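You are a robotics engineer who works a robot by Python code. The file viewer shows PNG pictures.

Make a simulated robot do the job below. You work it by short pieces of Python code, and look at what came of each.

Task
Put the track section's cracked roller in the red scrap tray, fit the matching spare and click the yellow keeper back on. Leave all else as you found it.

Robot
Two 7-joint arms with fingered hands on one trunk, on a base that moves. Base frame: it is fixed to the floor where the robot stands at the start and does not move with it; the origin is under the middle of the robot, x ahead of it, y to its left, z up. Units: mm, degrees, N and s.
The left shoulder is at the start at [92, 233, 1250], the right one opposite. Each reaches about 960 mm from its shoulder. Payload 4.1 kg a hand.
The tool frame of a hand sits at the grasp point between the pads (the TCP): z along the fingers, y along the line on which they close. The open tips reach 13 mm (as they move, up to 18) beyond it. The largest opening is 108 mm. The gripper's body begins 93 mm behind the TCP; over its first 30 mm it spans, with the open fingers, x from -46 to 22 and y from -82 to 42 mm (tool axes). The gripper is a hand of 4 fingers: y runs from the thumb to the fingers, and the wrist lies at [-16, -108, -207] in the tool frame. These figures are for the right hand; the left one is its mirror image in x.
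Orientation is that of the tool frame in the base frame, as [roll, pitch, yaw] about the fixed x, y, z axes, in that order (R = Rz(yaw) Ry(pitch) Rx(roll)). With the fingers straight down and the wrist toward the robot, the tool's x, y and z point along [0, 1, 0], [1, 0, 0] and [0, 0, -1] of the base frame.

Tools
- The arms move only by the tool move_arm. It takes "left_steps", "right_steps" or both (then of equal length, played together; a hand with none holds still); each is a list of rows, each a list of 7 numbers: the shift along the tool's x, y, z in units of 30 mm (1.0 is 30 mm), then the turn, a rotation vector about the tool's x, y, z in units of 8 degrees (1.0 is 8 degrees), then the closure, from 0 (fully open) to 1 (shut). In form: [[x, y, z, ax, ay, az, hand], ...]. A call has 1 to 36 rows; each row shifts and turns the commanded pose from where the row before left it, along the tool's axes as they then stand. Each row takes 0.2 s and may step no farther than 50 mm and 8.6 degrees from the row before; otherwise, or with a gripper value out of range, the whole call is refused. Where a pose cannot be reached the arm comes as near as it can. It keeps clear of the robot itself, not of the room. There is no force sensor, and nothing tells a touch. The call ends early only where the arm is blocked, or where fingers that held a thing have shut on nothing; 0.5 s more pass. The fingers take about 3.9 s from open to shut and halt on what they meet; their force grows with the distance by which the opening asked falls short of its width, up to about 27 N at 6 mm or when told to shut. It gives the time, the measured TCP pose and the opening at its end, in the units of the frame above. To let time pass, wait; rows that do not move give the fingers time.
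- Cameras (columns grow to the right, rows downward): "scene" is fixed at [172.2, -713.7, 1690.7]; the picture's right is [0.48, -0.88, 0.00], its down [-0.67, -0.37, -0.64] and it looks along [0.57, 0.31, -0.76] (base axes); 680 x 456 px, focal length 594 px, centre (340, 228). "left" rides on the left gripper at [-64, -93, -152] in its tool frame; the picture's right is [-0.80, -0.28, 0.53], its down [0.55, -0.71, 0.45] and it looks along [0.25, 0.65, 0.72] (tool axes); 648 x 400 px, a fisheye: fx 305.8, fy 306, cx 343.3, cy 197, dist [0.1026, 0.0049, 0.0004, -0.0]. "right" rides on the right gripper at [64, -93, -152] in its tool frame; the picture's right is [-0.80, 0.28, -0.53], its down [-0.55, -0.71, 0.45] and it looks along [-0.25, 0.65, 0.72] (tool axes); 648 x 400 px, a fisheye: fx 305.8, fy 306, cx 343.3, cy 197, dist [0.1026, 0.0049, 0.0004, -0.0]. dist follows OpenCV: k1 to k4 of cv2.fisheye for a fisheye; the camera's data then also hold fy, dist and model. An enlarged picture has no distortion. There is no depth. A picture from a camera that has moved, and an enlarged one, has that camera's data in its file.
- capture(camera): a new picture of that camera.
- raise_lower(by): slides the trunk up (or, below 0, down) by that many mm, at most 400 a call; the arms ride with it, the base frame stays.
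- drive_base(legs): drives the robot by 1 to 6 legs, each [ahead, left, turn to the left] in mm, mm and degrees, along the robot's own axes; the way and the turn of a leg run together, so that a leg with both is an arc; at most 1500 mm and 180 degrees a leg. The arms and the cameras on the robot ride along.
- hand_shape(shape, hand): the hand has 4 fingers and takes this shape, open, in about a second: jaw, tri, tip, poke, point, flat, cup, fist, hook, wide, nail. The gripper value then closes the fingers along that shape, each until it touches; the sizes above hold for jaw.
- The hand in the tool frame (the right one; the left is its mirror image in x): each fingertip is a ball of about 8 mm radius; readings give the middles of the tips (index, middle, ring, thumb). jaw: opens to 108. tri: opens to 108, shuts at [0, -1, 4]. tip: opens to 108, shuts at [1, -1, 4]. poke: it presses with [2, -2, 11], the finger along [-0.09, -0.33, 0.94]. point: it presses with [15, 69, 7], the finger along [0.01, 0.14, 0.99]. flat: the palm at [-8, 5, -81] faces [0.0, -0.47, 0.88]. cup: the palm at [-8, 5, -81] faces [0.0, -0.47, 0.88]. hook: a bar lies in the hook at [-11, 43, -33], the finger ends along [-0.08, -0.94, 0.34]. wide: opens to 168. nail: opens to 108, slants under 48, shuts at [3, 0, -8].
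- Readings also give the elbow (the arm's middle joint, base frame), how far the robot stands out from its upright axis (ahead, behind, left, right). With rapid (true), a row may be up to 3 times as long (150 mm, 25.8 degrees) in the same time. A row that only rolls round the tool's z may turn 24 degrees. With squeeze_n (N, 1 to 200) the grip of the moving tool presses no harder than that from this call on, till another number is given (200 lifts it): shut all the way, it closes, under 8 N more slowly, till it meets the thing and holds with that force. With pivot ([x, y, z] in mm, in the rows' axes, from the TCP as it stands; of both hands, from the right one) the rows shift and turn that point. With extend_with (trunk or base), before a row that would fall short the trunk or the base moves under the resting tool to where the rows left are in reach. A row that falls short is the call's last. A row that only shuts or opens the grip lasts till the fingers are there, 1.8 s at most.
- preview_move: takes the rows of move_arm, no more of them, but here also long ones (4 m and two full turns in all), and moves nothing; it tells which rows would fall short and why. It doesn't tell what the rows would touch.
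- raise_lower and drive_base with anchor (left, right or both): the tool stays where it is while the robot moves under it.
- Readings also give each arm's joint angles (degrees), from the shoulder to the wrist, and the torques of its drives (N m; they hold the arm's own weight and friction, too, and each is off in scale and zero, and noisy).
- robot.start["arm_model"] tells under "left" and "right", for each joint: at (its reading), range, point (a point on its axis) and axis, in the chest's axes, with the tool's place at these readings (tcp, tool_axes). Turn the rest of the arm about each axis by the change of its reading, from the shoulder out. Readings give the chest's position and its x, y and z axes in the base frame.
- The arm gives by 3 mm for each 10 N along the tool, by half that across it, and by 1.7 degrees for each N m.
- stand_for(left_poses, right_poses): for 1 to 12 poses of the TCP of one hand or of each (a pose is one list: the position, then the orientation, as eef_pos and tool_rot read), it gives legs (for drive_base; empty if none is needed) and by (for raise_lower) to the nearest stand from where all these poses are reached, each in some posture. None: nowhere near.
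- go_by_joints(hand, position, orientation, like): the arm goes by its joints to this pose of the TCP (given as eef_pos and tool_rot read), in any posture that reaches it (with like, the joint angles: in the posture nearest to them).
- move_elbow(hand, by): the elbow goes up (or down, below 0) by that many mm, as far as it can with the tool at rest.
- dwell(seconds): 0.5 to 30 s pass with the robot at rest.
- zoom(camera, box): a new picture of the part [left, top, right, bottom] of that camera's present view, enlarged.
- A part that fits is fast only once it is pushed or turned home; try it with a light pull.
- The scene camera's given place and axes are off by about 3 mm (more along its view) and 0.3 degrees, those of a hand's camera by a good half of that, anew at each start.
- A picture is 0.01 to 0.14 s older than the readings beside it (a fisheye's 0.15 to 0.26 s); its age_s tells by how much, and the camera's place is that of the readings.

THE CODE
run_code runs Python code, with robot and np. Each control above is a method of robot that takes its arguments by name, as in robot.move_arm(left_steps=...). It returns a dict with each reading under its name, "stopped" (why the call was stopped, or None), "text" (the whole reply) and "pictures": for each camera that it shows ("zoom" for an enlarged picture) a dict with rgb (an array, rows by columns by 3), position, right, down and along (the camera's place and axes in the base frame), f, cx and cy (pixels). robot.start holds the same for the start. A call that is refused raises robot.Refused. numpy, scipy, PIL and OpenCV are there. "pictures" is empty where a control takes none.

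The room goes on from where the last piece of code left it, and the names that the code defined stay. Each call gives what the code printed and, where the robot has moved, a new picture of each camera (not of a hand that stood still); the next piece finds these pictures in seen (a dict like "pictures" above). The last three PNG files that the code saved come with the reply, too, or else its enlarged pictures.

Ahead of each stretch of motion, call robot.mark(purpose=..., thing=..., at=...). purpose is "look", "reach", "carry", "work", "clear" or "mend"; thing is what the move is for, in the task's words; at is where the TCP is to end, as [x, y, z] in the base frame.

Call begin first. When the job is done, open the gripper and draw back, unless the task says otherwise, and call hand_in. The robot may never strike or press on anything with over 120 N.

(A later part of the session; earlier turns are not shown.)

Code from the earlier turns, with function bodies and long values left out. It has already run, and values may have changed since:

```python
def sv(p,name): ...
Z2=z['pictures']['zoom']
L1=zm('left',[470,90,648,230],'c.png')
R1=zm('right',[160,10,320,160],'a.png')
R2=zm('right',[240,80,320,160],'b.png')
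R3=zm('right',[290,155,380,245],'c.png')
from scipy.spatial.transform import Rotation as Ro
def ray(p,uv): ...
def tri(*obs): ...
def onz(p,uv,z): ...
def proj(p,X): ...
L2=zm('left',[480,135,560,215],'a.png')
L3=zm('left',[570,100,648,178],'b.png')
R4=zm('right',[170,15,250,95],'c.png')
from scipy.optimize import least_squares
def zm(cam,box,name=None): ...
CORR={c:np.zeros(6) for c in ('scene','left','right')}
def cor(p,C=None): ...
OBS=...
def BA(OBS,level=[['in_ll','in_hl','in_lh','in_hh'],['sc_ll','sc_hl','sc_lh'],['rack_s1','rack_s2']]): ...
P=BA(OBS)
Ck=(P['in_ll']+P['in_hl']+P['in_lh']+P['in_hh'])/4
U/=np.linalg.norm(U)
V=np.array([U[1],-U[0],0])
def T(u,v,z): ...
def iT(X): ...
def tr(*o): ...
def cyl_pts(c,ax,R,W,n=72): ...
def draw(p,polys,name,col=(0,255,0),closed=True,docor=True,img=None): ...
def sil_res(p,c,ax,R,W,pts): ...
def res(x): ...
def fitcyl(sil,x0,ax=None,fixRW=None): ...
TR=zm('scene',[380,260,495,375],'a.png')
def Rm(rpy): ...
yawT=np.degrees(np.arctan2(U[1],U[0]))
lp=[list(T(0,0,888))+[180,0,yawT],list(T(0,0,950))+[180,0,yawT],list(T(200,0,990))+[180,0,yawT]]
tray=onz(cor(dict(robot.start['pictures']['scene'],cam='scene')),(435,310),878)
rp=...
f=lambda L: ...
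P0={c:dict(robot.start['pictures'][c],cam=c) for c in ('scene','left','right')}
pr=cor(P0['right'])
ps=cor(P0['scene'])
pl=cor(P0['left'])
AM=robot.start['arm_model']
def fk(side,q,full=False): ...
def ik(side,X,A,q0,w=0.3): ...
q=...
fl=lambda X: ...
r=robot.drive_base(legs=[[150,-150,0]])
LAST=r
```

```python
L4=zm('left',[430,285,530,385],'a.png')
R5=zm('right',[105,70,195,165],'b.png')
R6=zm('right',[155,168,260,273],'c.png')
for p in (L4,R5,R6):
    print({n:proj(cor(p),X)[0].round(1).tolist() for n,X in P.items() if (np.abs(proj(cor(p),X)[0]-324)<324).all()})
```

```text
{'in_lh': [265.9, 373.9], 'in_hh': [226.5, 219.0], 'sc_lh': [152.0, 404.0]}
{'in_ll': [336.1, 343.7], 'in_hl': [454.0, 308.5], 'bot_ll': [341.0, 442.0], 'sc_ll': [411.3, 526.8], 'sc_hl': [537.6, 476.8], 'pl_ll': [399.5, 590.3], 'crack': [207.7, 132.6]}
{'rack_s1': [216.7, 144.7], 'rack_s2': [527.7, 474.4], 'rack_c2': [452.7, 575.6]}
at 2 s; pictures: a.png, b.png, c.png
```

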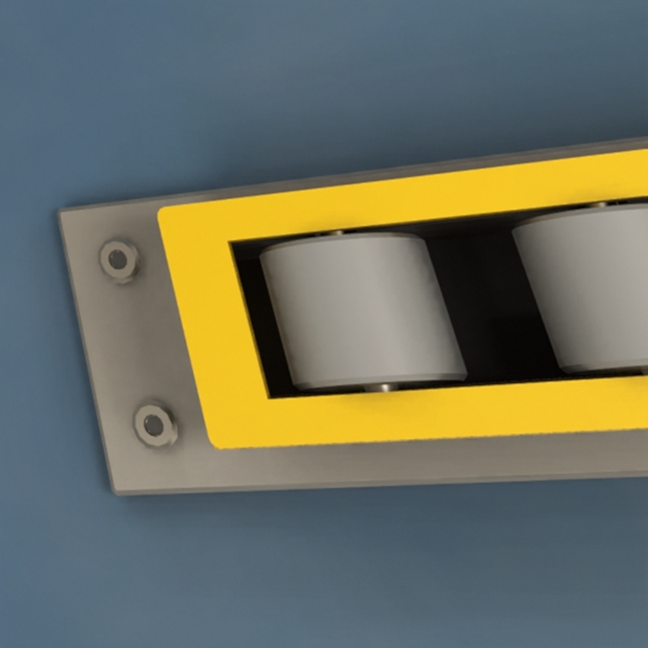

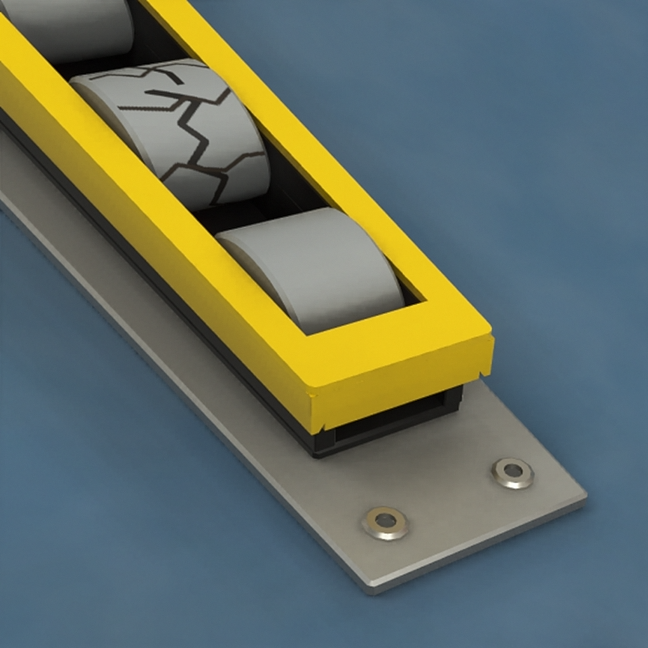

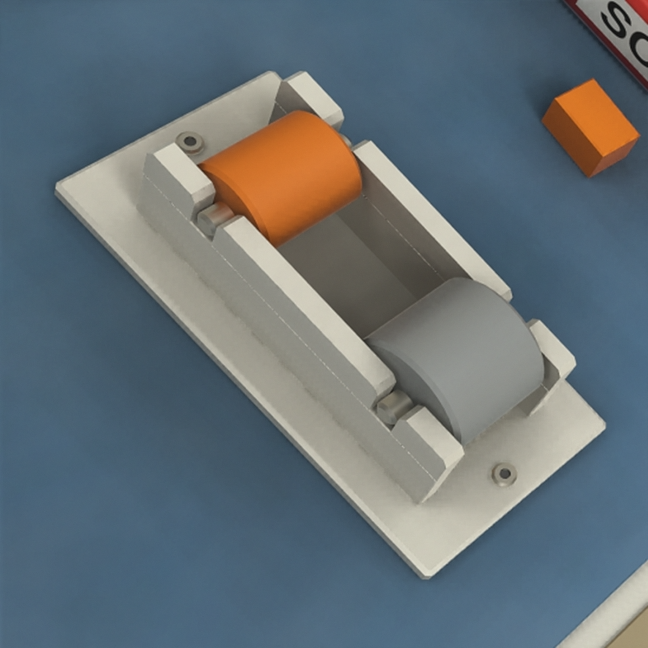

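```python
for p in (R1,R2,R3,R4,L1,L2,L3,P0['left'],P0['right']): p['old']=True
CORR['odo']=np.zeros(6)
def cor(p,C=None):
    C=C or CORR; c=C[p['cam']]
    M=np.stack([p['right'],p['down'],p['along']],1)
    q=dict(p); pos=np.array(p['position'])+M@c[:3]
    M2=M@Ro.from_rotvec(np.radians(c[3:])).as_matrix()
    if p.get('old') or p['cam']=='scene':
        o=C['odo'];Q=Ro.from_rotvec(np.radians(o[3:])).as_matrix();c0=np.array([150,-150,850.])
        pos=Q@(pos-c0)+c0+o[:3];M2=Q@M2
    q['position']=pos;q['right'],q['down'],q['along']=M2.T
    return q
def BA(OBS,level,show=True):
    names=list(OBS); X0=np.array([tr(*OBS[n])[0] for n in names]); cams=['scene','left','right','odo']
    key=lambda p:tuple(np.round(p['position'],0))
    views=sorted({key(p) for n in names for p,_ in OBS[n] if p['cam']!='scene'}); nv=len(views)
    def res(x):
        C={c:x[6*i:6*i+6] for i,c in enumerate(cams)}; D=x[24:24+6*nv].reshape(-1,6); X=x[24+6*nv:].reshape(-1,3); r=[];cache={}
        for n,Xi in zip(names,X):
            for p,uv in OBS[n]:
                if id(p) not in cache:
                    C2=dict(C)
                    if p['cam']!='scene': C2[p['cam']]=C[p['cam']]+D[views.index(key(p))]
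                    cache[id(p)]=cor(p,C2)
                q=cache[id(p)]; dist=np.linalg.norm(Xi-q['position'])
                r+=list((proj(q,Xi)[0]-uv)/q['f']*dist/0.3)
        for g in level:
            zs=np.array([X[names.index(n),2] for n in g]); r+=list((zs-zs.mean())/0.05)
        r+=list(C['scene']/np.array([2,2,4,.2,.2,.2]))+list(C['odo']/np.array([5,5,.05,.005,.005,.3]))
        for c in ('left','right'): r+=list(C[c]/np.array([1.1,1.1,2,.11,.11,.11]))
        r+=list((D/np.array([.25,.25,.25,.05,.05,.05])).ravel())
        return np.array(r)
    s=least_squares(res,np.r_[np.zeros(24+6*nv),X0.ravel()])
    cov=np.linalg.inv(s.jac.T@s.jac); sd=np.sqrt(np.diag(cov))[24+6*nv:].reshape(-1,3)
    for i,c in enumerate(cams): CORR[c]=s.x[6*i:6*i+6]
    P=dict(zip(names,s.x[24+6*nv:].reshape(-1,3)))
    print('cost',s.cost,CORR)
    if show:
        for n,d in zip(names,sd): print(n,P[n],d)
    return P
OBS['in_lh'].append((L4,(269,398)));OBS['in_hh'].append((L4,(228,241)));OBS['sc_lh'].append((L4,(153,425)))
OBS['sc_hh']=[(L4,(117,259)),(L2,(75,387))]
OBS['in_ll'].append((R5,(307,336)));OBS['in_hl'].append((R5,(427,301)));OBS['bot_ll'].append((R5,(313,435)));OBS['sc_ll'].append((R5,(386,520)));OBS['sc_hl'].append((R5,(513,471)));OBS['pl_ll'].append((R5,(373,586)));OBS['crack'].append((R5,(180,122)))
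OBS['rack_s1'].append((R6,(190,141)));OBS['rack_s2'].append((R6,(505,473)));OBS['rack_c2'].append((R6,(427,576)))
LEV=[['in_ll','in_hl','in_lh','in_hh'],['sc_ll','sc_hl','sc_lh','sc_hh'],['rack_s1','rack_s2']]
def setframe():
    global Ck,U,V,yawT
    Ck=(P['in_ll']+P['in_hl']+P['in_lh']+P['in_hh'])/4
    U=(P['in_lh']+P['in_hh']-P['in_ll']-P['in_hl']);U[2]=0;U/=np.linalg.norm(U);V=np.array([U[1],-U[0],0]);yawT=np.degrees(np.arctan2(U[1],U[0]));print(Ck,yawT)
P=BA(OBS,LEV);setframe()
```

```text
cost 14.482223876162553 {'scene': array([-0.34, -0.93,  1.77,  0.13, -0.21, -0.29]), 'left': array([-0.23,  0.01, -1.37,  0.05,  0.04,  0.09]), 'right': array([ 0.  ,  0.39,  1.41, -0.01,  0.  ,  0.02]), 'odo': array([-2.86,  2.95,  0.  ,  0.  , -0.  ,  0.  ])}
in_ll [ 605.91 -401.86  889.92] [1.31 0.96 2.13]
in_hl [ 633.35 -410.54  889.92] [1.37 0.96 2.13]
bot_ll [ 594.8  -411.86  872.26] [1.36 0.98 2.27]
sc_ll [ 594.05 -430.76  857.07] [1.32 0.95 2.28]
sc_hl [ 626.49 -441.07  857.07] [1.4  0.95 2.28]
pl_ll [ 579.21 -438.93  853.16] [1.34 0.97 2.34]
in_lh [ 675.72 -180.63  889.92] [1.46 1.39 2.13]
in_hh [ 703.48 -189.29  889.92] [1.52 1.37 2.13]
sc_lh [ 682.65 -149.86  857.07] [1.51 1.5  2.28]
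crack [ 634.78 -348.79  893.21] [1.43 1.06 2.21]
rack_s1 [ 570.69 -496.62  854.47] [1.32 0.97 2.29]
rack_s2 [ 538.7  -597.98  854.47] [1.32 1.11 2.29]
rack_c2 [ 510.59 -595.89  851.22] [1.29 1.11 2.33]
sc_hh [ 715.34 -160.1   857.07] [1.59 1.49 2.28]
[ 654.61 -295.58  889.92] 72.44879587901355
at 2 s; pictures: none, as the robot has not moved
```

```python
from scipy.interpolate import BSpline
GR={'left':0.,'right':0.}
def pose(side): return np.array(LAST[side+'_eef_pos'],float),Rm(LAST[side+'_tool_rot'])
def rows_from(p0,R0,poses,grips):
    rows=[];p,R=p0,R0
    for (p1,R1_),g in zip(poses,grips):
        rows.append([float(a) for a in np.r_[R.inv().apply(p1-p)/30,np.degrees((R.inv()*R1_).as_rotvec())/8,np.clip(g,0,1)]]);p,R=p1,R1_
    return rows
def ease(t,a=0.3):
    t=np.clip(t,0,1);v=1/(1-a)
    return np.where(t<a,v*t*t/(2*a),np.where(t>1-a,1-v*(1-t)**2/(2*a),v*(t-a/2)))
def plan(side,ctrl,R1_=None,g=None,step=35,n=None,rspan=(0,1),gspan=(0,.8),start=None,tspan=(0,1)):
    p0,R0=start or pose(side); R1_=R0 if R1_ is None else R1_; g0=GR[side]; g=g0 if g is None else g
    C=np.array([p0]+list(ctrl));k=min(2,len(C)-1)
    sp=BSpline(np.r_[np.zeros(k),np.linspace(0,1,len(C)-k+1),np.ones(k)],C,k)
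    X=sp(np.linspace(0,1,600));s=np.r_[0,np.cumsum(np.linalg.norm(np.diff(X,axis=0),axis=1))]
    rv=(R0.inv()*R1_).as_rotvec()
    if n is None: n=int(np.ceil(max(s[-1]/step/.7,np.degrees(np.linalg.norm(rv))/8/.7/(rspan[1]-rspan[0]),2)))
    t=np.clip((np.arange(1,n+1)/n-tspan[0])/(tspan[1]-tspan[0]),0,1);ss=ease(t)*s[-1]
    ps_=np.stack([np.interp(ss,s,X[:,i]) for i in range(3)],1)
    rs=[R0*Ro.from_rotvec(rv*a) for a in ease((t-rspan[0])/(rspan[1]-rspan[0]))]
    gs=g0+(g-g0)*np.clip((t-gspan[0])/(gspan[1]-gspan[0]),0,1)
    plan.pts=ps_
    return rows_from(p0,R0,list(zip(ps_,rs)),gs)
def rep(side):
    p,R=pose(side);print(side,'t',LAST['time'],'uvz',iT(p),'rot',LAST[side+'_tool_rot'],'gap',LAST[side+'_finger_gap'],'\n tips',np.array(LAST[side+'_fingertips']).tolist(),'\n q',LAST[side+'_joint angles'],'tau',LAST[side+'_joint torques'],'elbow',LAST[side+'_elbow'],'chest',LAST['chest position'])
def mv(left=None,right=None,**kw):
    global LAST
    a={}
    if left: a['left_steps']=left
    if right: a['right_steps']=right
    r=robot.move_arm(**a,**kw);LAST=r
    if r['stopped']: print('STOPPED',r['stopped'])
    print(r['text'].split('time:')[0],end='')
    for s,rows in (('left',left),('right',right)):
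        if rows: GR[s]=rows[-1][6];rep(s)
    return r
def tips(side):
    p,R=pose(side);return p+R.apply(np.array(LAST[side+'_fingertips']))
RL=Rm([180,0,yawT])
rows=plan('left',[T(-4,0,1010),T(-4,0,925)],RL,g=0.38)
print(len(rows),robot.preview_move(left_steps=rows)['text'])
robot.mark(purpose='reach',thing='yellow keeper',at=fl(T(-4,0,888)))
r=mv(left=rows)
print([iT(t) for t in tips('left')])
```

```text
10 every row is in reach
left fingertips at the last pose, as now bent (base frame): [[708.0, -326.0, 923.0], [715.0, -308.0, 923.0], [720.0, -291.0, 927.0], [597.0, -274.0, 925.0]]
left t 5.4 uvz [ -4.42   0.02 923.7 ] rot [180.0, -0.1, 72.5] gap 66.8 
 tips [[-8.3, 40.1, 3.8], [10.2, 41.7, 3.8], [27.7, 41.6, -0.9], [4.5, -40.3, 3.6]] 
 q [81.2, 17.2, -76.4, 100.1, -135.9, 82.5, -96.5] tau [15.77, 5.97, 6.03, 0.93, -0.01, -0.1, -0.18] elbow [616.8, 72.0, 1190.8] chest [149.5, -150.8, 1231.3]
[array([-12.68,  40.13, 919.89]), array([  5.82,  41.71, 919.92]), array([ 23.31,  41.6 , 924.65]), array([  0.05, -40.28, 920.11])]
at 5 s; pictures: scene, left
```

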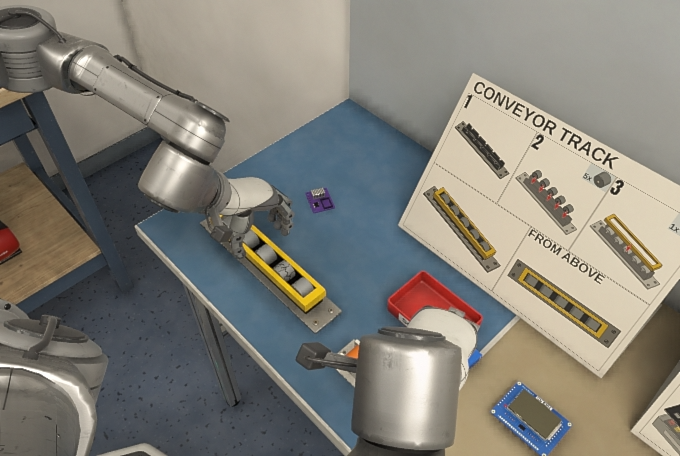

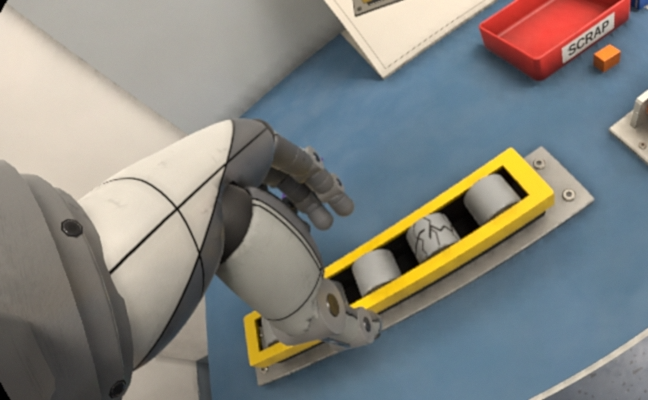

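```python
L5=zm('left',[470,120,600,250],'a.png')
L6=zm('left',[235,295,335,395],'b.png')
L7=zm('left',[260,130,440,370],'c.png')
def pred(*ps):
    for p in ps:
        print({n:proj(cor(p),X)[0].round(1).tolist() for n,X in P.items() if (np.abs(proj(cor(p),X)[0]-324)<324).all()})
pred(L5,L6)
def balls(p,Xs,r=8):
    q=cor(p);out=[]
    for X in Xs:
        d=X-q['position'];d/=np.linalg.norm(d);e1=np.cross(d,q['down']);e1/=np.linalg.norm(e1);e2=np.cross(d,e1);t=np.linspace(0,6.283,40)
        out.append(X+r*(np.outer(np.cos(t),e1)+np.outer(np.sin(t),e2)))
    return out
_=draw(L7,balls(L7,tips('left')),'c.png')
```

```text
{'in_ll': [255.7, 388.9], 'in_hl': [138.2, 272.0], 'bot_ll': [372.1, 426.3], 'sc_ll': [453.4, 384.0], 'sc_hl': [305.4, 257.6], 'pl_ll': [586.7, 404.0]}
{'in_lh': [195.8, 364.9], 'in_hh': [179.1, 170.5], 'sc_lh': [209.3, 468.2], 'sc_hh': [191.1, 257.7]}
at 5 s; pictures: a.png, b.png, c.png
```

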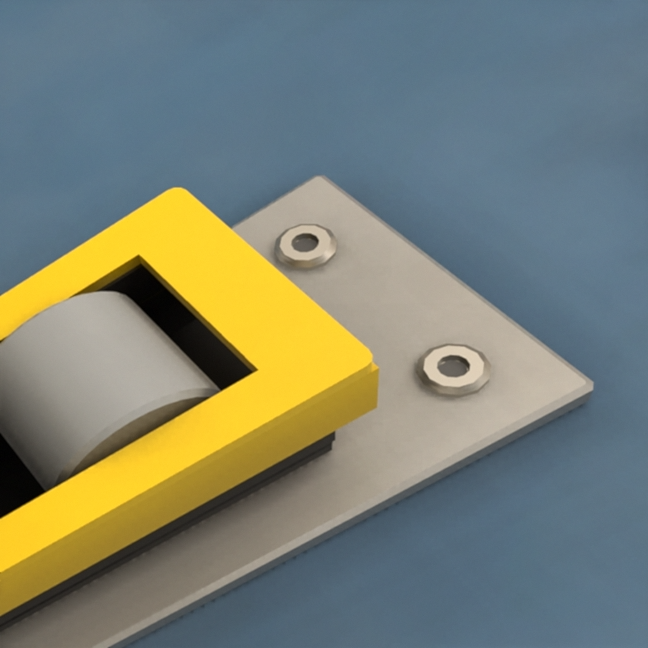

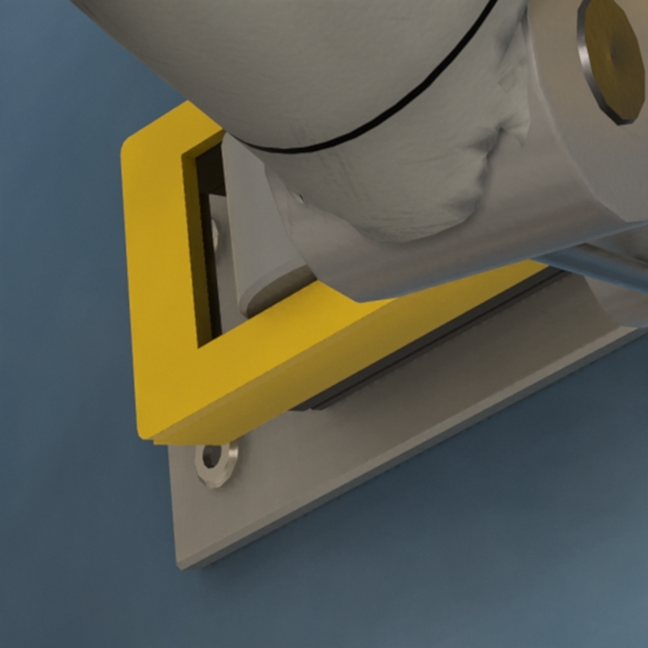

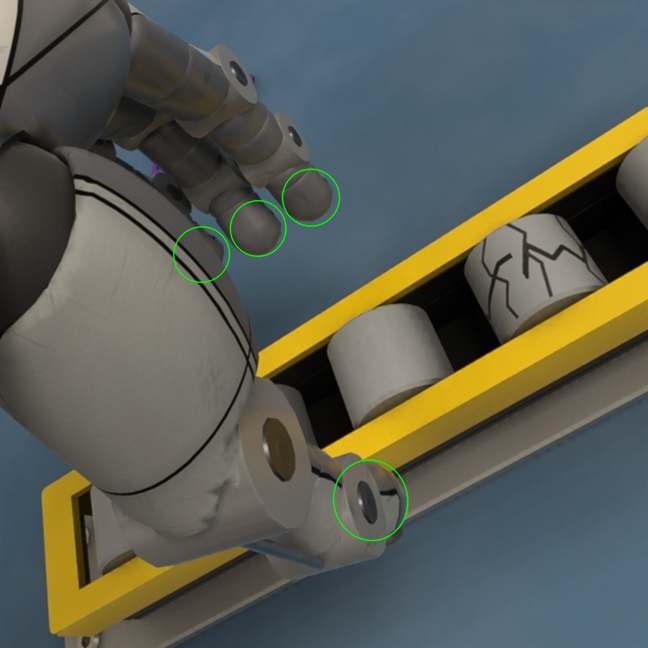

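```python
for n,uv in dict(in_ll=(258,370),in_hl=(139,254),bot_ll=(377,407),sc_ll=(453,365),sc_hl=(305,242)).items(): OBS[n].append((L5,uv))
for n,uv in dict(in_lh=(198,349),in_hh=(181,154),sc_lh=(212,454)).items(): OBS[n].append((L6,uv))
P=BA(OBS,LEV);setframe();rep('left')
```

```text
cost 24.100268294585987 {'scene': array([-0.58, -0.83,  2.45,  0.12, -0.28, -0.37]), 'left': array([ 0.54,  1.33, -3.76,  0.09,  0.11,  0.02]), 'right': array([ 0.92,  0.85,  0.26,  0.04,  0.  , -0.07]), 'odo': array([-2.47,  1.24,  0.  ,  0.  , -0.  ,  0.05])}
in_ll [ 604.13 -403.43  892.39] [1.18 0.82 1.47]
in_hl [ 631.58 -412.01  892.4 ] [1.24 0.83 1.47]
bot_ll [ 592.78 -413.58  875.25] [1.18 0.82 1.52]
sc_ll [ 592.57 -432.23  859.59] [1.18 0.84 1.54]
sc_hl [ 624.87 -442.39  859.59] [1.24 0.86 1.54]
pl_ll [ 577.62 -440.43  855.87] [1.24 0.87 1.69]
in_lh [ 673.04 -182.84  892.39] [1.29 0.95 1.47]
in_hh [ 700.72 -191.46  892.39] [1.33 0.96 1.47]
sc_lh [ 679.91 -152.24  859.59] [1.33 1.01 1.54]
crack [ 632.86 -350.47  895.59] [1.31 0.87 1.57]
rack_s1 [ 569.21 -497.9   857.3 ] [1.21 0.9  1.63]
rack_s2 [ 537.62 -598.89  857.3 ] [1.19 1.04 1.63]
rack_c2 [ 509.59 -596.88  854.12] [1.18 1.03 1.71]
sc_hh [ 712.47 -162.4   859.59] [1.38 1.02 1.54]
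[ 652.36 -297.43  892.39] 72.6236988020144
left t 5.4 uvz [ -1.98   1.6  923.7 ] rot [180.0, -0.1, 72.5] gap 66.8 
 tips [[-8.3, 40.1, 3.8], [10.2, 41.7, 3.8], [27.7, 41.6, -0.9], [4.5, -40.3, 3.6]] 
 q [81.2, 17.2, -76.4, 100.1, -135.9, 82.5, -96.5] tau [15.77, 5.97, 6.03, 0.93, -0.01, -0.1, -0.18] elbow [616.8, 72.0, 1190.8] chest [149.5, -150.8, 1231.3]
at 5 s; pictures: none, as the robot has not moved
```

```python
RL=Rm([180,0,yawT])
tgt=T(-4,-0.4,886)
robot.mark(purpose='reach',thing='yellow keeper',at=fl(tgt))
rows=plan('left',[tgt],RL,g=0.48,n=5)+[[0,0,0,0,0,0,1.]]
r=mv(left=rows)
print([iT(t) for t in tips('left')])
L8=zm('left',[260,130,440,370],'c.png')
_=draw(L8,balls(L8,tips('left')),'c.png')
L9=zm('left',[470,60,620,210],'b.png');pred(L9)
S3=zm('scene',[200,195,340,335],'a.png')
KG=(pose('left'),tips('left'),LAST['left_joint torques'],LAST['left_joint angles'])
```

```text
left t 8.6 uvz [ -2.48  -0.34 887.8 ] rot [179.9, -0.2, 72.3] gap 38.3 
 tips [[-8.5, 30.9, 4.0], [10.9, 32.1, 4.0], [27.0, 31.3, -0.4], [0.9, -22.8, 3.0]] 
 q [78.3, 15.9, -78.8, 98.9, -139.5, 80.8, -95.7] tau [15.18, 5.3, 6.39, 0.82, -0.04, -0.21, -0.14] elbow [614.5, 70.4, 1167.7] chest [149.0, -150.3, 1230.2]
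[array([-11.14,  30.52, 883.82]), array([  8.25,  31.83, 883.89]), array([ 24.34,  31.11, 888.35]), array([ -1.44, -23.13, 884.76])]
{'in_ll': [170.2, 444.4], 'in_hl': [67.6, 353.7], 'bot_ll': [278.1, 479.9], 'sc_ll': [347.4, 449.4], 'sc_hl': [217.3, 352.0], 'pl_ll': [468.2, 461.2]}
at 9 s; pictures: scene, left, c.png, b.png, a.png
```

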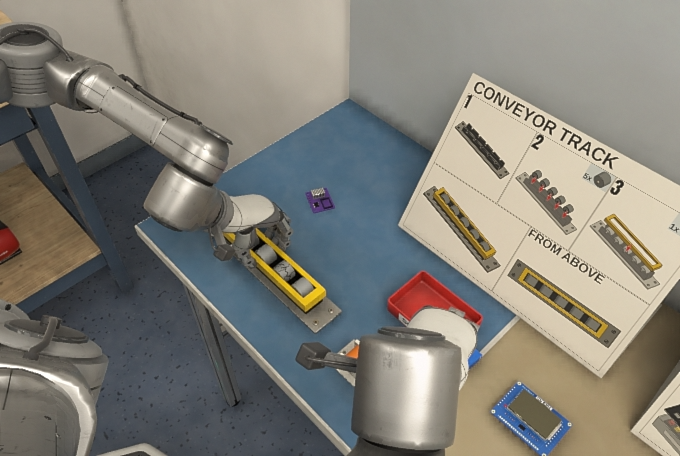

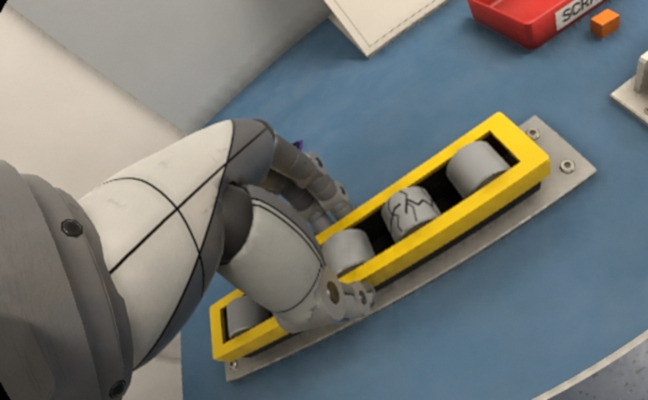

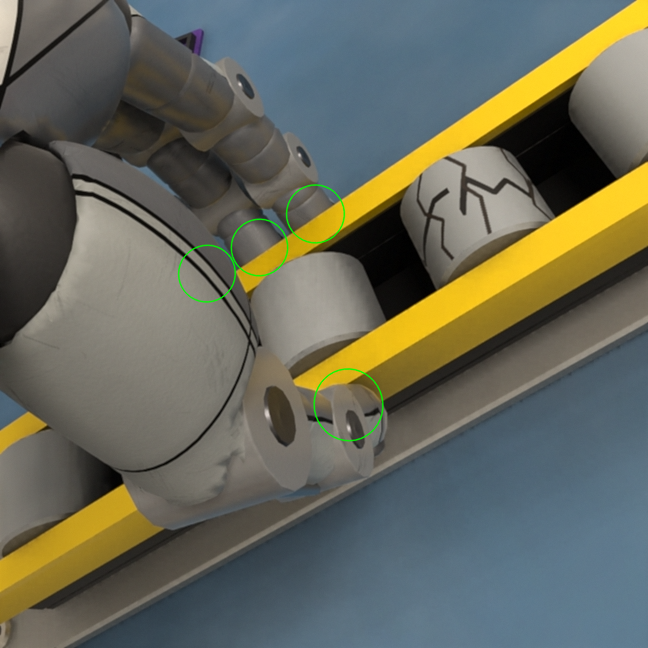

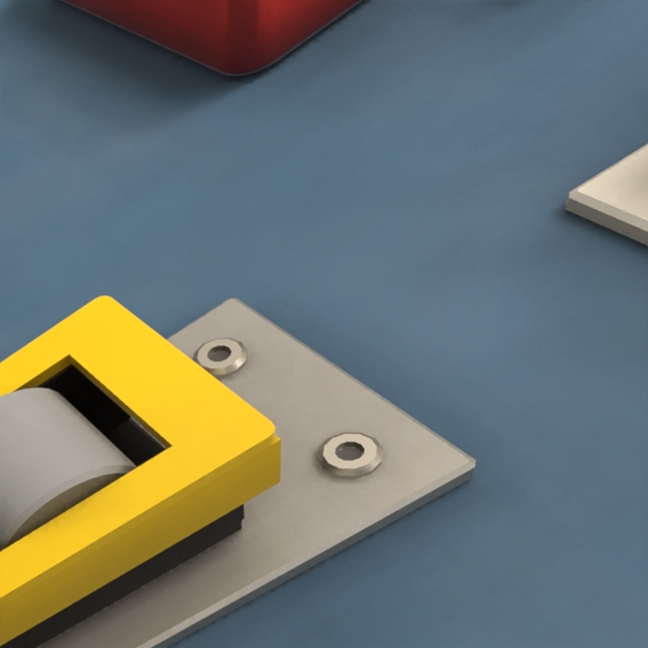

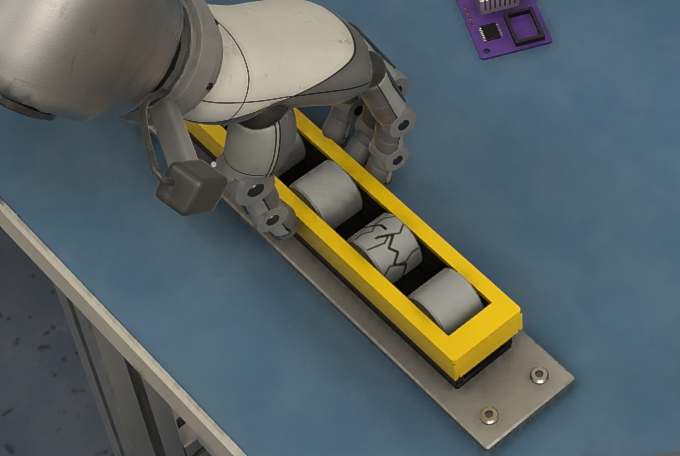

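```python
R7=zm('right',[65,10,145,90]);_=draw(R7,balls(R7,tips('left')),'a.png')
S4=zm('scene',[225,215,300,275]);_=draw(S4,balls(S4,tips('left')),'b.png')
L10=zm('left',[195,280,305,390],'c.png');pred(L10)
print(robot.capture(camera='left')['text'])
```

```text
{'in_lh': [204.9, 356.2], 'in_hh': [203.8, 167.4], 'sc_lh': [242.4, 463.7], 'sc_hh': [238.1, 260.6]}
taken
at 9 s; pictures: a.png, b.png, c.png
```

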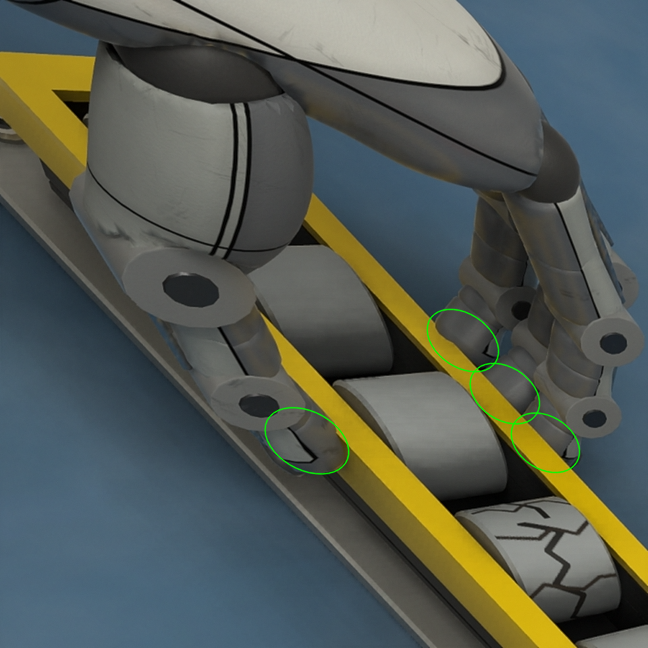

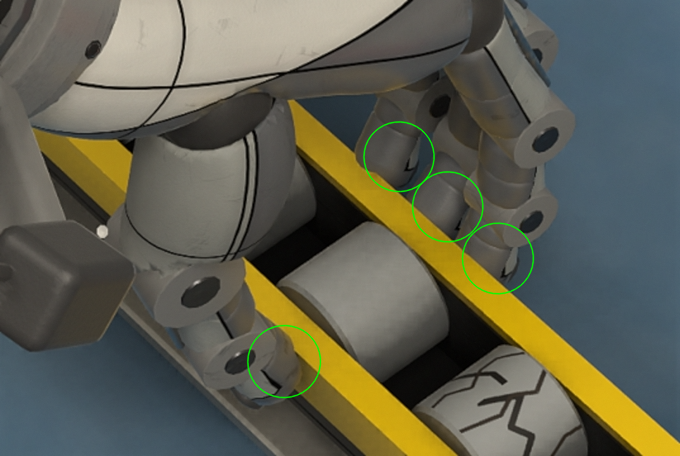

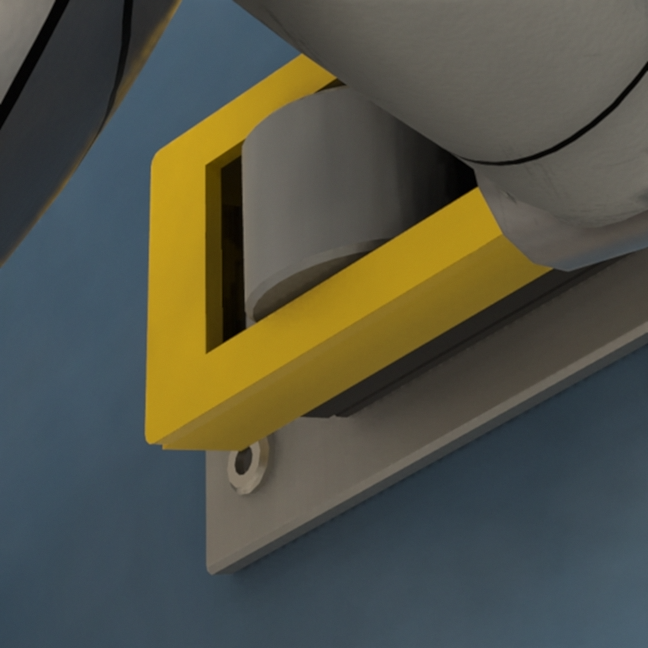

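```python
for n,uv in dict(in_ll=(171,446),in_hl=(69,355),bot_ll=(280,481),sc_ll=(349,451),sc_hl=(219,353)).items(): OBS[n].append((L9,uv))
for n,uv in dict(in_lh=(206,354),in_hh=(205,165),sc_lh=(243,461)).items(): OBS[n].append((L10,uv))
robot.mark(purpose='work',thing='yellow keeper',at=fl(pose('left')[0]+[0,0,15]))
r=mv(left=[[0,0,-d/30,0,0,0,1.] for d in (1.5,2,2.5,3,3,3)])
L11=zm('left',[470,60,620,210],'b.png')
L12=zm('left',[195,280,305,390],'c.png')
R8=zm('right',[40,0,200,160],'a.png')
```

```text
left t 10.3 uvz [ -3.43  -2.03 903.8 ] rot [-180.0, -0.2, 72.4] gap 37.9 
 tips [[-8.7, 31.6, 3.9], [10.1, 31.2, 4.4], [27.0, 31.3, -0.4], [0.9, -22.8, 3.0]] 
 q [79.5, 16.4, -77.8, 99.7, -138.1, 81.8, -95.7] tau [15.47, 5.18, 5.67, 0.34, -0.11, -0.07, -0.18] elbow [614.4, 72.5, 1176.2] chest [149.0, -150.4, 1230.2]
at 10 s; pictures: scene, left, b.png, c.png, a.png
```

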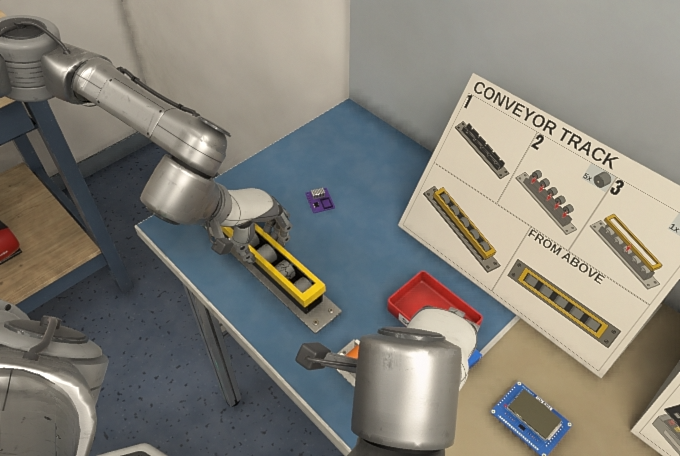

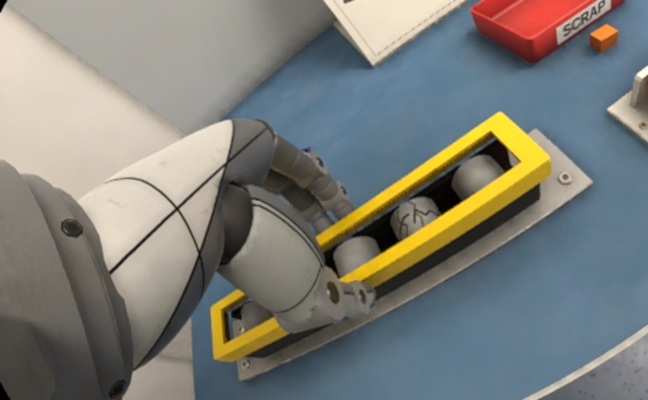

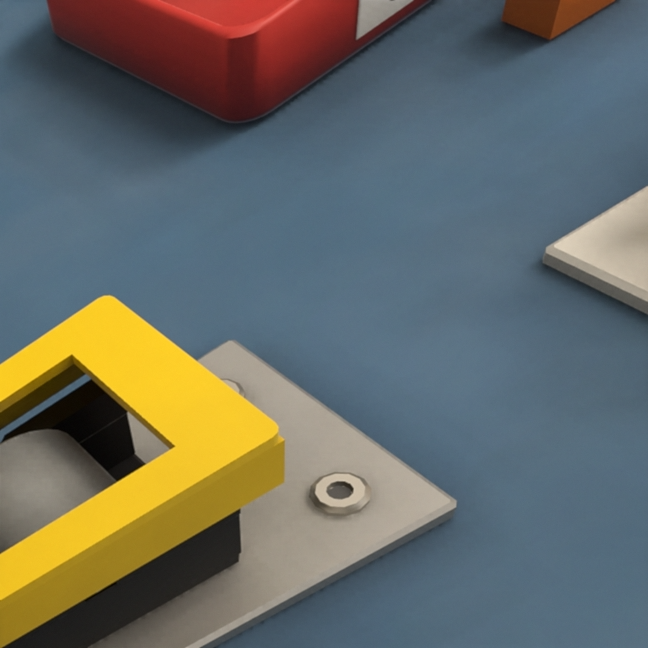

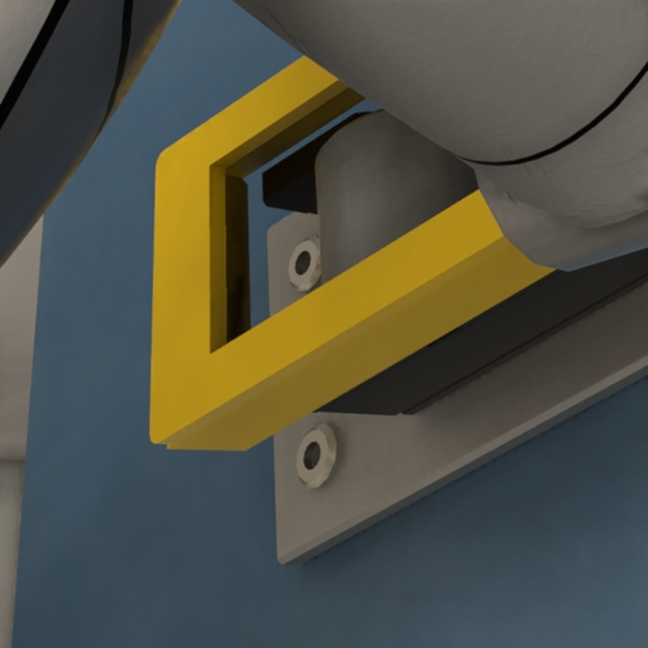

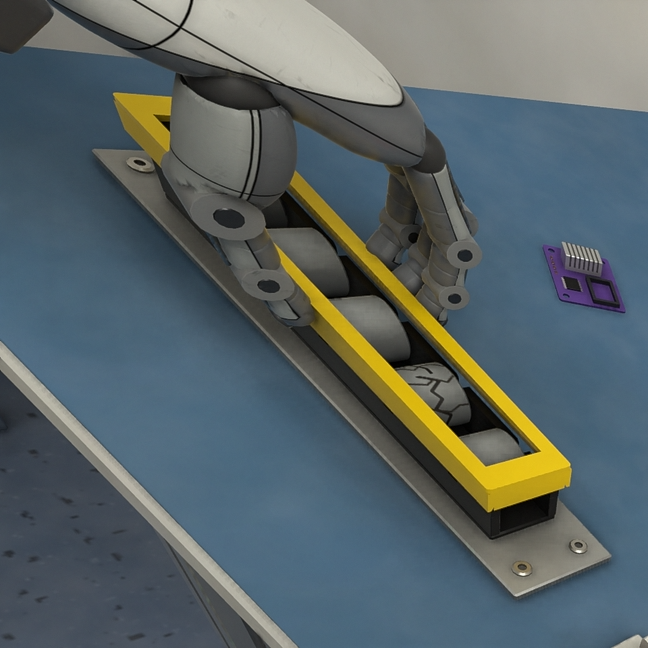

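```python
OBS['sc_ll'].append((L11,(340,490)));OBS['sc_lh'].append((L12,(312,455)));OBS['sc_hh'].append((L12,(303,263)))
KF=pose('left')
park=T(205,-70,975)
rows=plan('left',[T(-3.4,-2,945),T(20,-10,975),park],RL,n=12)
print(robot.preview_move(left_steps=rows)['text']);print(np.array([iT(p) for p in plan.pts]))
robot.mark(purpose='carry',thing='yellow keeper',at=fl(park))
r=mv(left=rows)
R9=zm('right',[100,60,190,150],'a.png')
S5=zm('scene',[255,245,335,315],'b.png')
L13=zm('left',[530,30,648,148],'c.png');pred(R9,L13)
```

```text
every row is in reach
left fingertips at the last pose, as now bent (base frame): [[674.0, -98.0, 970.0], [679.0, -80.0, 970.0], [685.0, -64.0, 973.0], [624.0, -73.0, 971.0]]
[[ -3.39  -2.04 908.22]
 [ -2.79  -2.23 921.45]
 [  0.64  -3.39 943.21]
 [ 17.99  -9.21 964.87]
 [ 47.82 -18.95 969.86]
 [ 77.98 -28.77 972.23]
 [108.2  -38.59 973.6 ]
 [138.44 -48.41 974.41]
 [167.18 -57.73 974.83]
 [188.19 -64.55 974.97]
 [200.8  -68.64 975.  ]
 [205.   -70.   975.  ]]
left t 13.2 uvz [205.21 -68.27 974.4 ] rot [179.9, 0.4, 72.9] gap 37.9 
 tips [[-8.7, 31.6, 3.9], [10.1, 31.2, 4.4], [27.0, 31.3, -0.4], [0.9, -22.8, 3.0]] 
 q [76.7, 52.7, -72.7, 126.1, -128.9, 76.1, -102.9] tau [14.63, 6.76, 6.14, -0.46, -0.04, -0.22, -0.21] elbow [557.5, 296.8, 1239.6] chest [149.2, -149.9, 1231.0]
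{'in_ll': [336.7, 410.5], 'in_hl': [454.3, 376.2], 'bot_ll': [342.3, 506.8], 'sc_ll': [414.1, 589.4], 'sc_hl': [538.5, 541.2], 'crack': [213.1, 203.7]}
{'in_ll': [631.9, 151.6], 'in_hl': [499.5, 122.4], 'sc_hl': [567.8, 153.4], 'crack': [324.6, 289.5]}
at 13 s; pictures: scene, left, a.png, b.png, c.png
```

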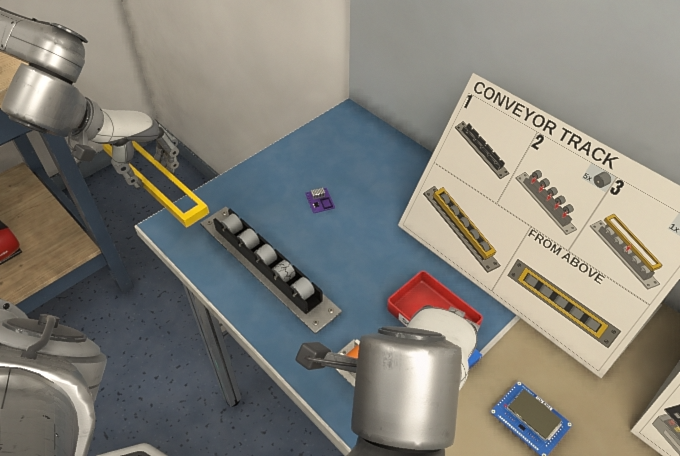

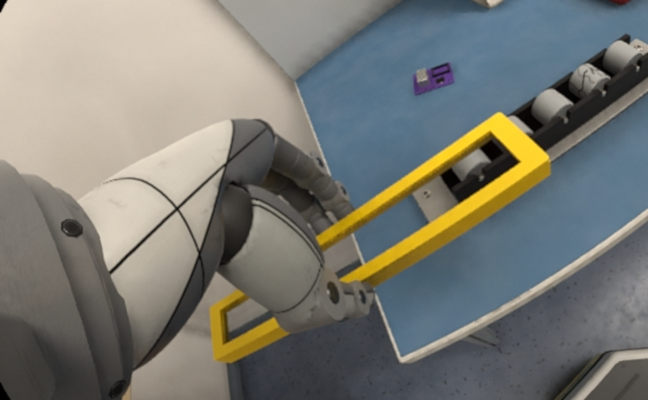

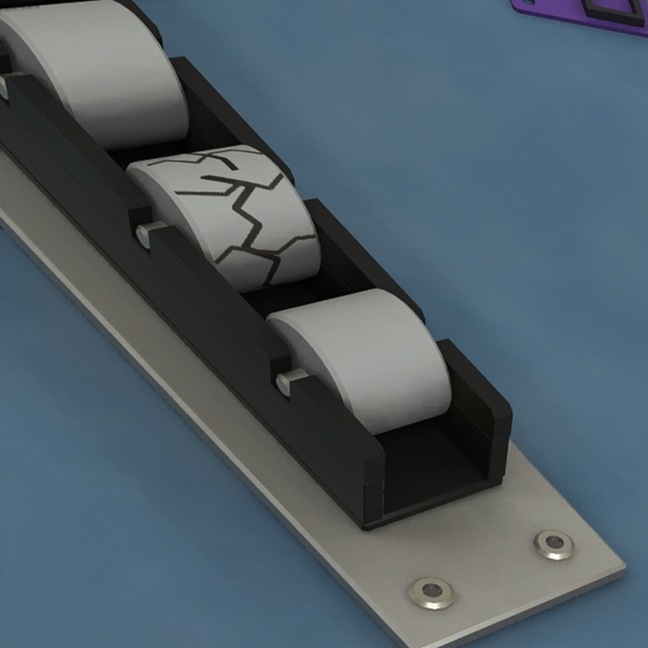

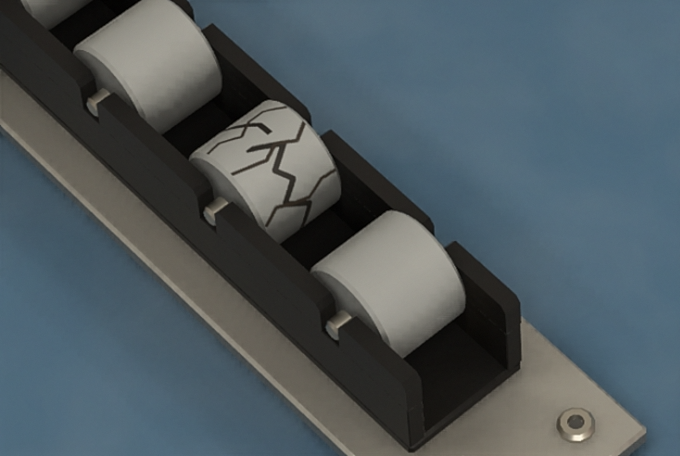

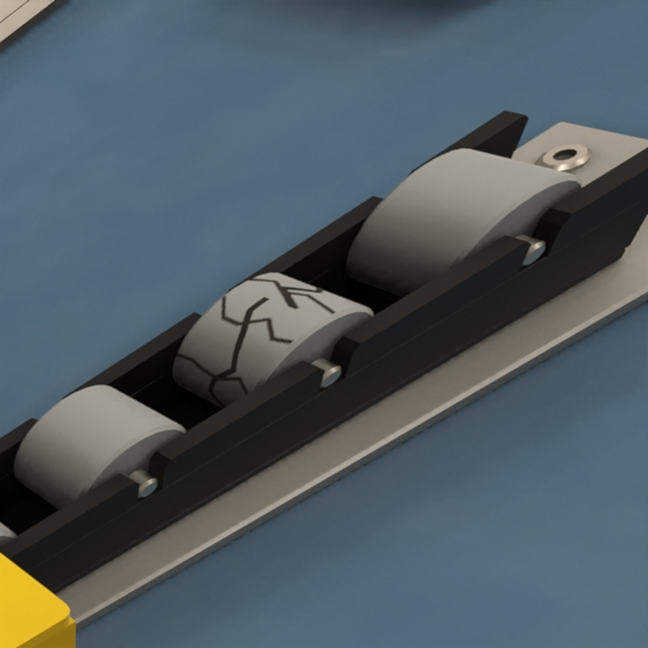

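```python
OBS['pin3']=[(S5,(93,108)),(L13,(148,488))]
OBS['pin4']=[(R9,(142,236)),(S5,(210,217)),(L13,(331,376))]
OBS['pin5']=[(R9,(283,385)),(S5,(332,331)),(L13,(534,252))]
OBS['sc_hl'].append((L13,(567,154)))
OBS['spin']=[(Z2,(358,301)),(R3,(414,422)),(R6,(385,417))]
LEV.append(['pin3','pin4','pin5'])
P=BA(OBS,LEV,show=False);setframe()
for n in P: print(n,iT(P[n]))
robot.mark(purpose='reach',thing='cracked roller',at=fl(T(-48,0,888)))
LAST=robot.hand_shape(shape='tip',hand='right');rep('right')
```

```text
cost 56.10739920680853 {'scene': array([-0.07, -0.78,  0.31,  0.1 , -0.26, -0.34]), 'left': array([ 0.54,  1.15, -3.55,  0.1 ,  0.08,  0.04]), 'right': array([ 0.7 ,  1.36, -0.62, -0.  ,  0.01, -0.08]), 'odo': array([-2.11,  1.45,  0.  ,  0.  , -0.  , -0.01])}
[ 652.98 -297.81  891.52] 72.5359989664121
in_ll [-115.86  -14.42  891.52]
in_hl [-115.87   14.42  891.53]
bot_ll [-129.04  -22.26  874.36]
sc_ll [-146.93  -16.86  858.53]
sc_hl [-147.     17.12  858.53]
pl_ll [-159.24  -28.67  854.85]
in_lh [115.84 -14.54 891.52]
in_hh [115.89  14.54 891.52]
sc_lh [147.19 -17.06 858.53]
crack [-56.6   -2.79 894.71]
rack_s1 [-216.78  -19.49  856.28]
rack_s2 [-322.95  -19.46  856.28]
rack_c2 [-329.42  -46.9   853.08]
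sc_hh [147.15  17.04 858.52]
pin3 [  0.05 -17.94 880.56]
pin4 [-48.07 -17.76 880.57]
pin5 [-96.2  -17.6  880.56]
spin [-298.11  -38.64  877.1 ]
right t 14.1 uvz [-382.08  -64.91 1075.8 ] rot [-179.7, -0.1, 90.0] gap 103.8 
 tips [[0.7, 58.2, 3.4], [-9.5, -3.6, -45.0], [-26.6, -8.5, -56.7], [-7.3, -62.0, 1.9]] 
 q [34.5, 146.7, -83.8, 140.3, -2.8, 2.8, 107.5] tau [0.47, 10.53, 5.49, -2.42, 0.33, -0.22, 0.1] elbow [105.7, -633.6, 1502.4] chest [149.1, -149.8, 1231.0]
at 14 s; pictures: scene, right
```

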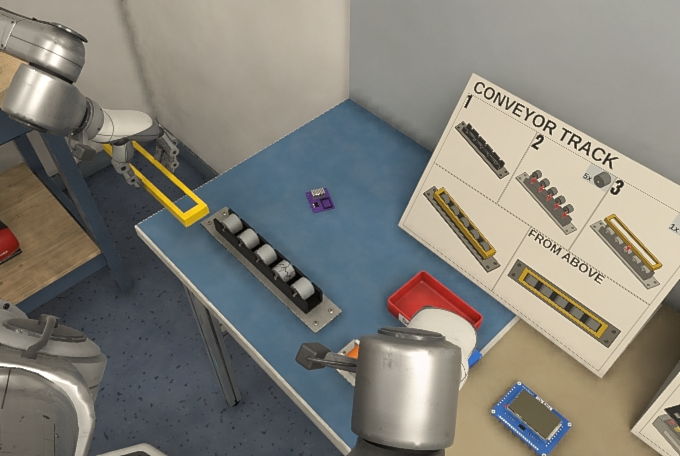

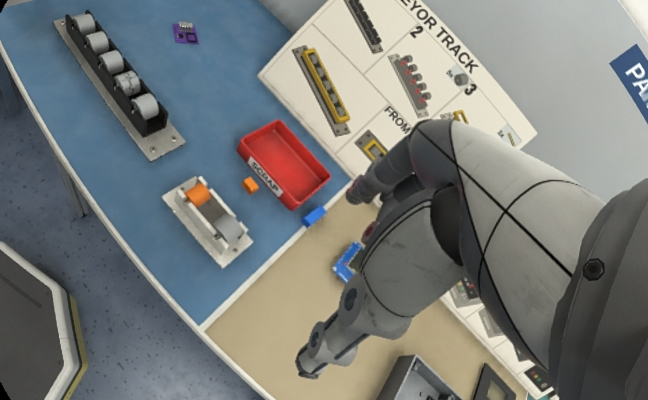

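```python
RR=Rm([180,0,yawT+90])
rows=plan('right',[T(-48,-0.5,1020),T(-48,-0.5,918)],RR,g=0.685,rspan=(0,.9),gspan=(0,.85),n=17)
t=robot.preview_move(right_steps=rows)['text'];print(len(rows),t)
if t.startswith('every'):
    r=mv(right=rows)
    print([iT(t) for t in tips('right')])
    R10=zm('right',[240,170,380,340]);_=draw(R10,balls(R10,tips('right')),'a.png')
    S6=zm('scene',[245,225,335,315]);_=draw(S6,balls(S6,tips('right')),'b.png')
    L14=zm('left',[530,10,648,128]);_=draw(L14,balls(L14,tips('right')),'c.png');pred(R10,L14)
```

```text
17 right hand would fall short: row 14, 15, 16 (row 14: joint 1, 2 at its end (1 is at the shoulder); short by 5.0 mm and 1.0 degrees; another posture of the arm reaches the last pose; with extend_with the robot looks for a place from which the rows are in reach)
right fingertips at the last pose, as now bent (base frame): [[654.0, -288.0, 915.0], [645.0, -350.0, 964.0], [660.0, -359.0, 977.0], [625.0, -403.0, 917.0]]
at 14 s; pictures: scene
```

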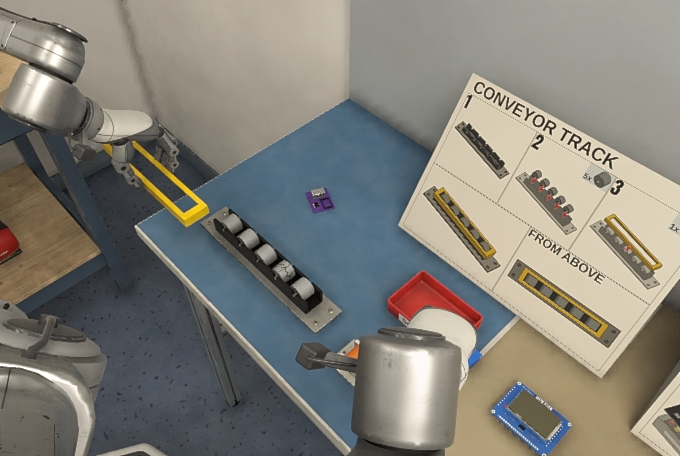

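```python
cpos=np.array(LAST['chest position']);cax=np.array(LAST['chest axes']).T
qn=np.array(LAST['right_joint angles'])
hov=T(-48,-0.5,965)
for q0 in ([70,75,-94,110,-68,29,137],[50,65,-65,110,-80,45,140]):
    q,e=ik('right',cax.T@(hov-cpos),cax.T@RR.as_matrix(),np.array(q0,float),w=0.02);print(q,e)
    for a in np.linspace(0,1,9):
        X,A_,pts,_=fk('right',qn+(q-qn)*a,True);print('  ',iT(cax@X+cpos).round(0),Ro.from_matrix(cax@A_).as_euler('xyz',degrees=True).round(0),(cax@pts[3]+cpos).round(0))
```

```text
[ 74.64  78.58 -92.37 113.   -66.17  32.82 139.32] 0.00017185584287733745
   [-383.  -69. 1079.] [-180.   -0.   90.] [ 107. -633. 1503.]
   [-343.  -52. 1060.] [178.  -5.  99.] [ 124. -675. 1465.]
   [-301.  -39. 1044.] [176.  -8. 108.] [ 151. -709. 1427.]
   [-257.  -29. 1028.] [174. -10. 118.] [ 187. -735. 1391.]
   [-213.  -22. 1014.] [173. -10. 128.] [ 231. -750. 1358.]
   [-170.  -18. 1000.] [173.  -9. 137.] [ 280. -755. 1330.]
   [-129.  -13.  987.] [174.  -7. 146.] [ 333. -749. 1308.]
   [-88.  -8. 975.] [176.  -4. 155.] [ 388. -732. 1294.]
   [-48.  -0. 965.] [180.  -0. 163.] [ 440. -706. 1287.]
[ 54.97  75.55 -64.77 111.95 -76.87  45.78 146.03] 0.00018323621641063708
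   [-383.  -69. 1079.] [-180.   -0.   90.] [ 107. -633. 1503.]
   [-333.  -53. 1062.] [179.  -5. 102.] [ 132. -675. 1469.]
   [-285.  -45. 1046.] [177.  -8. 113.] [ 163. -709. 1432.]
   [-241.  -42. 1032.] [176.  -9. 124.] [ 199. -735. 1393.]
   [-201.  -39. 1017.] [175. -10. 135.] [ 241. -751. 1354.]
   [-164.  -34. 1002.] [175.  -9. 144.] [ 285. -757. 1316.]
   [-128.  -27.  988.] [176.  -7. 151.] [ 332. -753. 1281.]
   [-89. -15. 975.] [178.  -4. 158.] [ 380. -740. 1248.]
   [-48.  -0. 965.] [180.  -0. 163.] [ 426. -716. 1220.]
at 14 s; pictures: none, as the robot has not moved
```

```python
hov=T(-55,-2,990)
robot.mark(purpose='reach',thing='cracked roller',at=fl(T(-48,0,890)))
LAST=robot.go_by_joints(hand='right',position=fl(hov),orientation=[180,0,round(float(yawT+90),1)],like=[62,78,-70,113,-73,45,146]);print(LAST['stopped']);rep('right')
rows=plan('right',[T(-48,-0.5,965),T(-48,-0.5,918)],RR,g=0.685,gspan=(0,.7),n=11)
t=robot.preview_move(right_steps=rows)['text'];print(len(rows),t)
if t.startswith('every'):
    r=mv(right=rows)
    print([iT(t) for t in tips('right')])
    R10=zm('right',[240,170,380,340]);_=draw(R10,balls(R10,tips('right')),'a.png')
    S6=zm('scene',[245,225,335,315]);_=draw(S6,balls(S6,tips('right')),'b.png')
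    L14=zm('left',[530,10,648,128]);_=draw(L14,balls(L14,tips('right')),'c.png');pred(R10,L14)
```

```text
None
right t 17.5 uvz [-54.63  -0.72 990.4 ] rot [180.0, 0.1, 162.3] gap 103.8 
 tips [[0.7, 58.2, 3.4], [-10.5, -4.3, -51.1], [-26.7, -7.8, -59.6], [-7.3, -62.0, 1.9]] 
 q [60.4, 79.7, -68.7, 114.8, -73.1, 44.7, 146.2] tau [16.24, 9.21, 9.89, 1.14, 1.3, -0.57, 0.08] elbow [421.5, -723.5, 1251.4] chest [151.8, -148.2, 1229.3]
11 every row is in reach
right fingertips at the last pose, as now bent (base frame): [[654.0, -288.0, 914.0], [645.0, -350.0, 969.0], [660.0, -359.0, 978.0], [625.0, -404.0, 916.0]]
right t 20.2 uvz [-46.92  -1.88 918.  ] rot [-180.0, -0.2, 162.7] gap 32.1 
 tips [[1.1, 23.0, 3.2], [-9.2, -3.9, -51.2], [-26.7, -7.8, -59.6], [-1.2, -24.1, 3.7]] 
 q [55.1, 74.5, -71.7, 111.2, -78.5, 39.7, 144.1] tau [16.57, 9.88, 9.77, 2.24, 1.2, -0.54, 0.08] elbow [433.3, -712.4, 1208.0] chest [151.9, -148.1, 1229.3]
[array([-23.93,  -3.06, 914.8 ]), array([-50.8 ,   7.51, 969.17]), array([-54.65,  25.05, 977.51]), array([-71.02,  -0.63, 914.3 ])]
{'crack': [333.3, 385.9], 'pin3': [340.2, 146.1], 'pin4': [252.4, 328.3], 'pin5': [133.8, 574.4]}
{'in_ll': [604.1, 238.1], 'in_hl': [477.2, 209.9], 'sc_hl': [542.9, 239.7], 'crack': [309.2, 370.2], 'pin3': [141.2, 560.3], 'pin4': [316.7, 453.1], 'pin5': [511.7, 334.1]}
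at 20 s; pictures: scene, right, a.png, b.png, c.png
```

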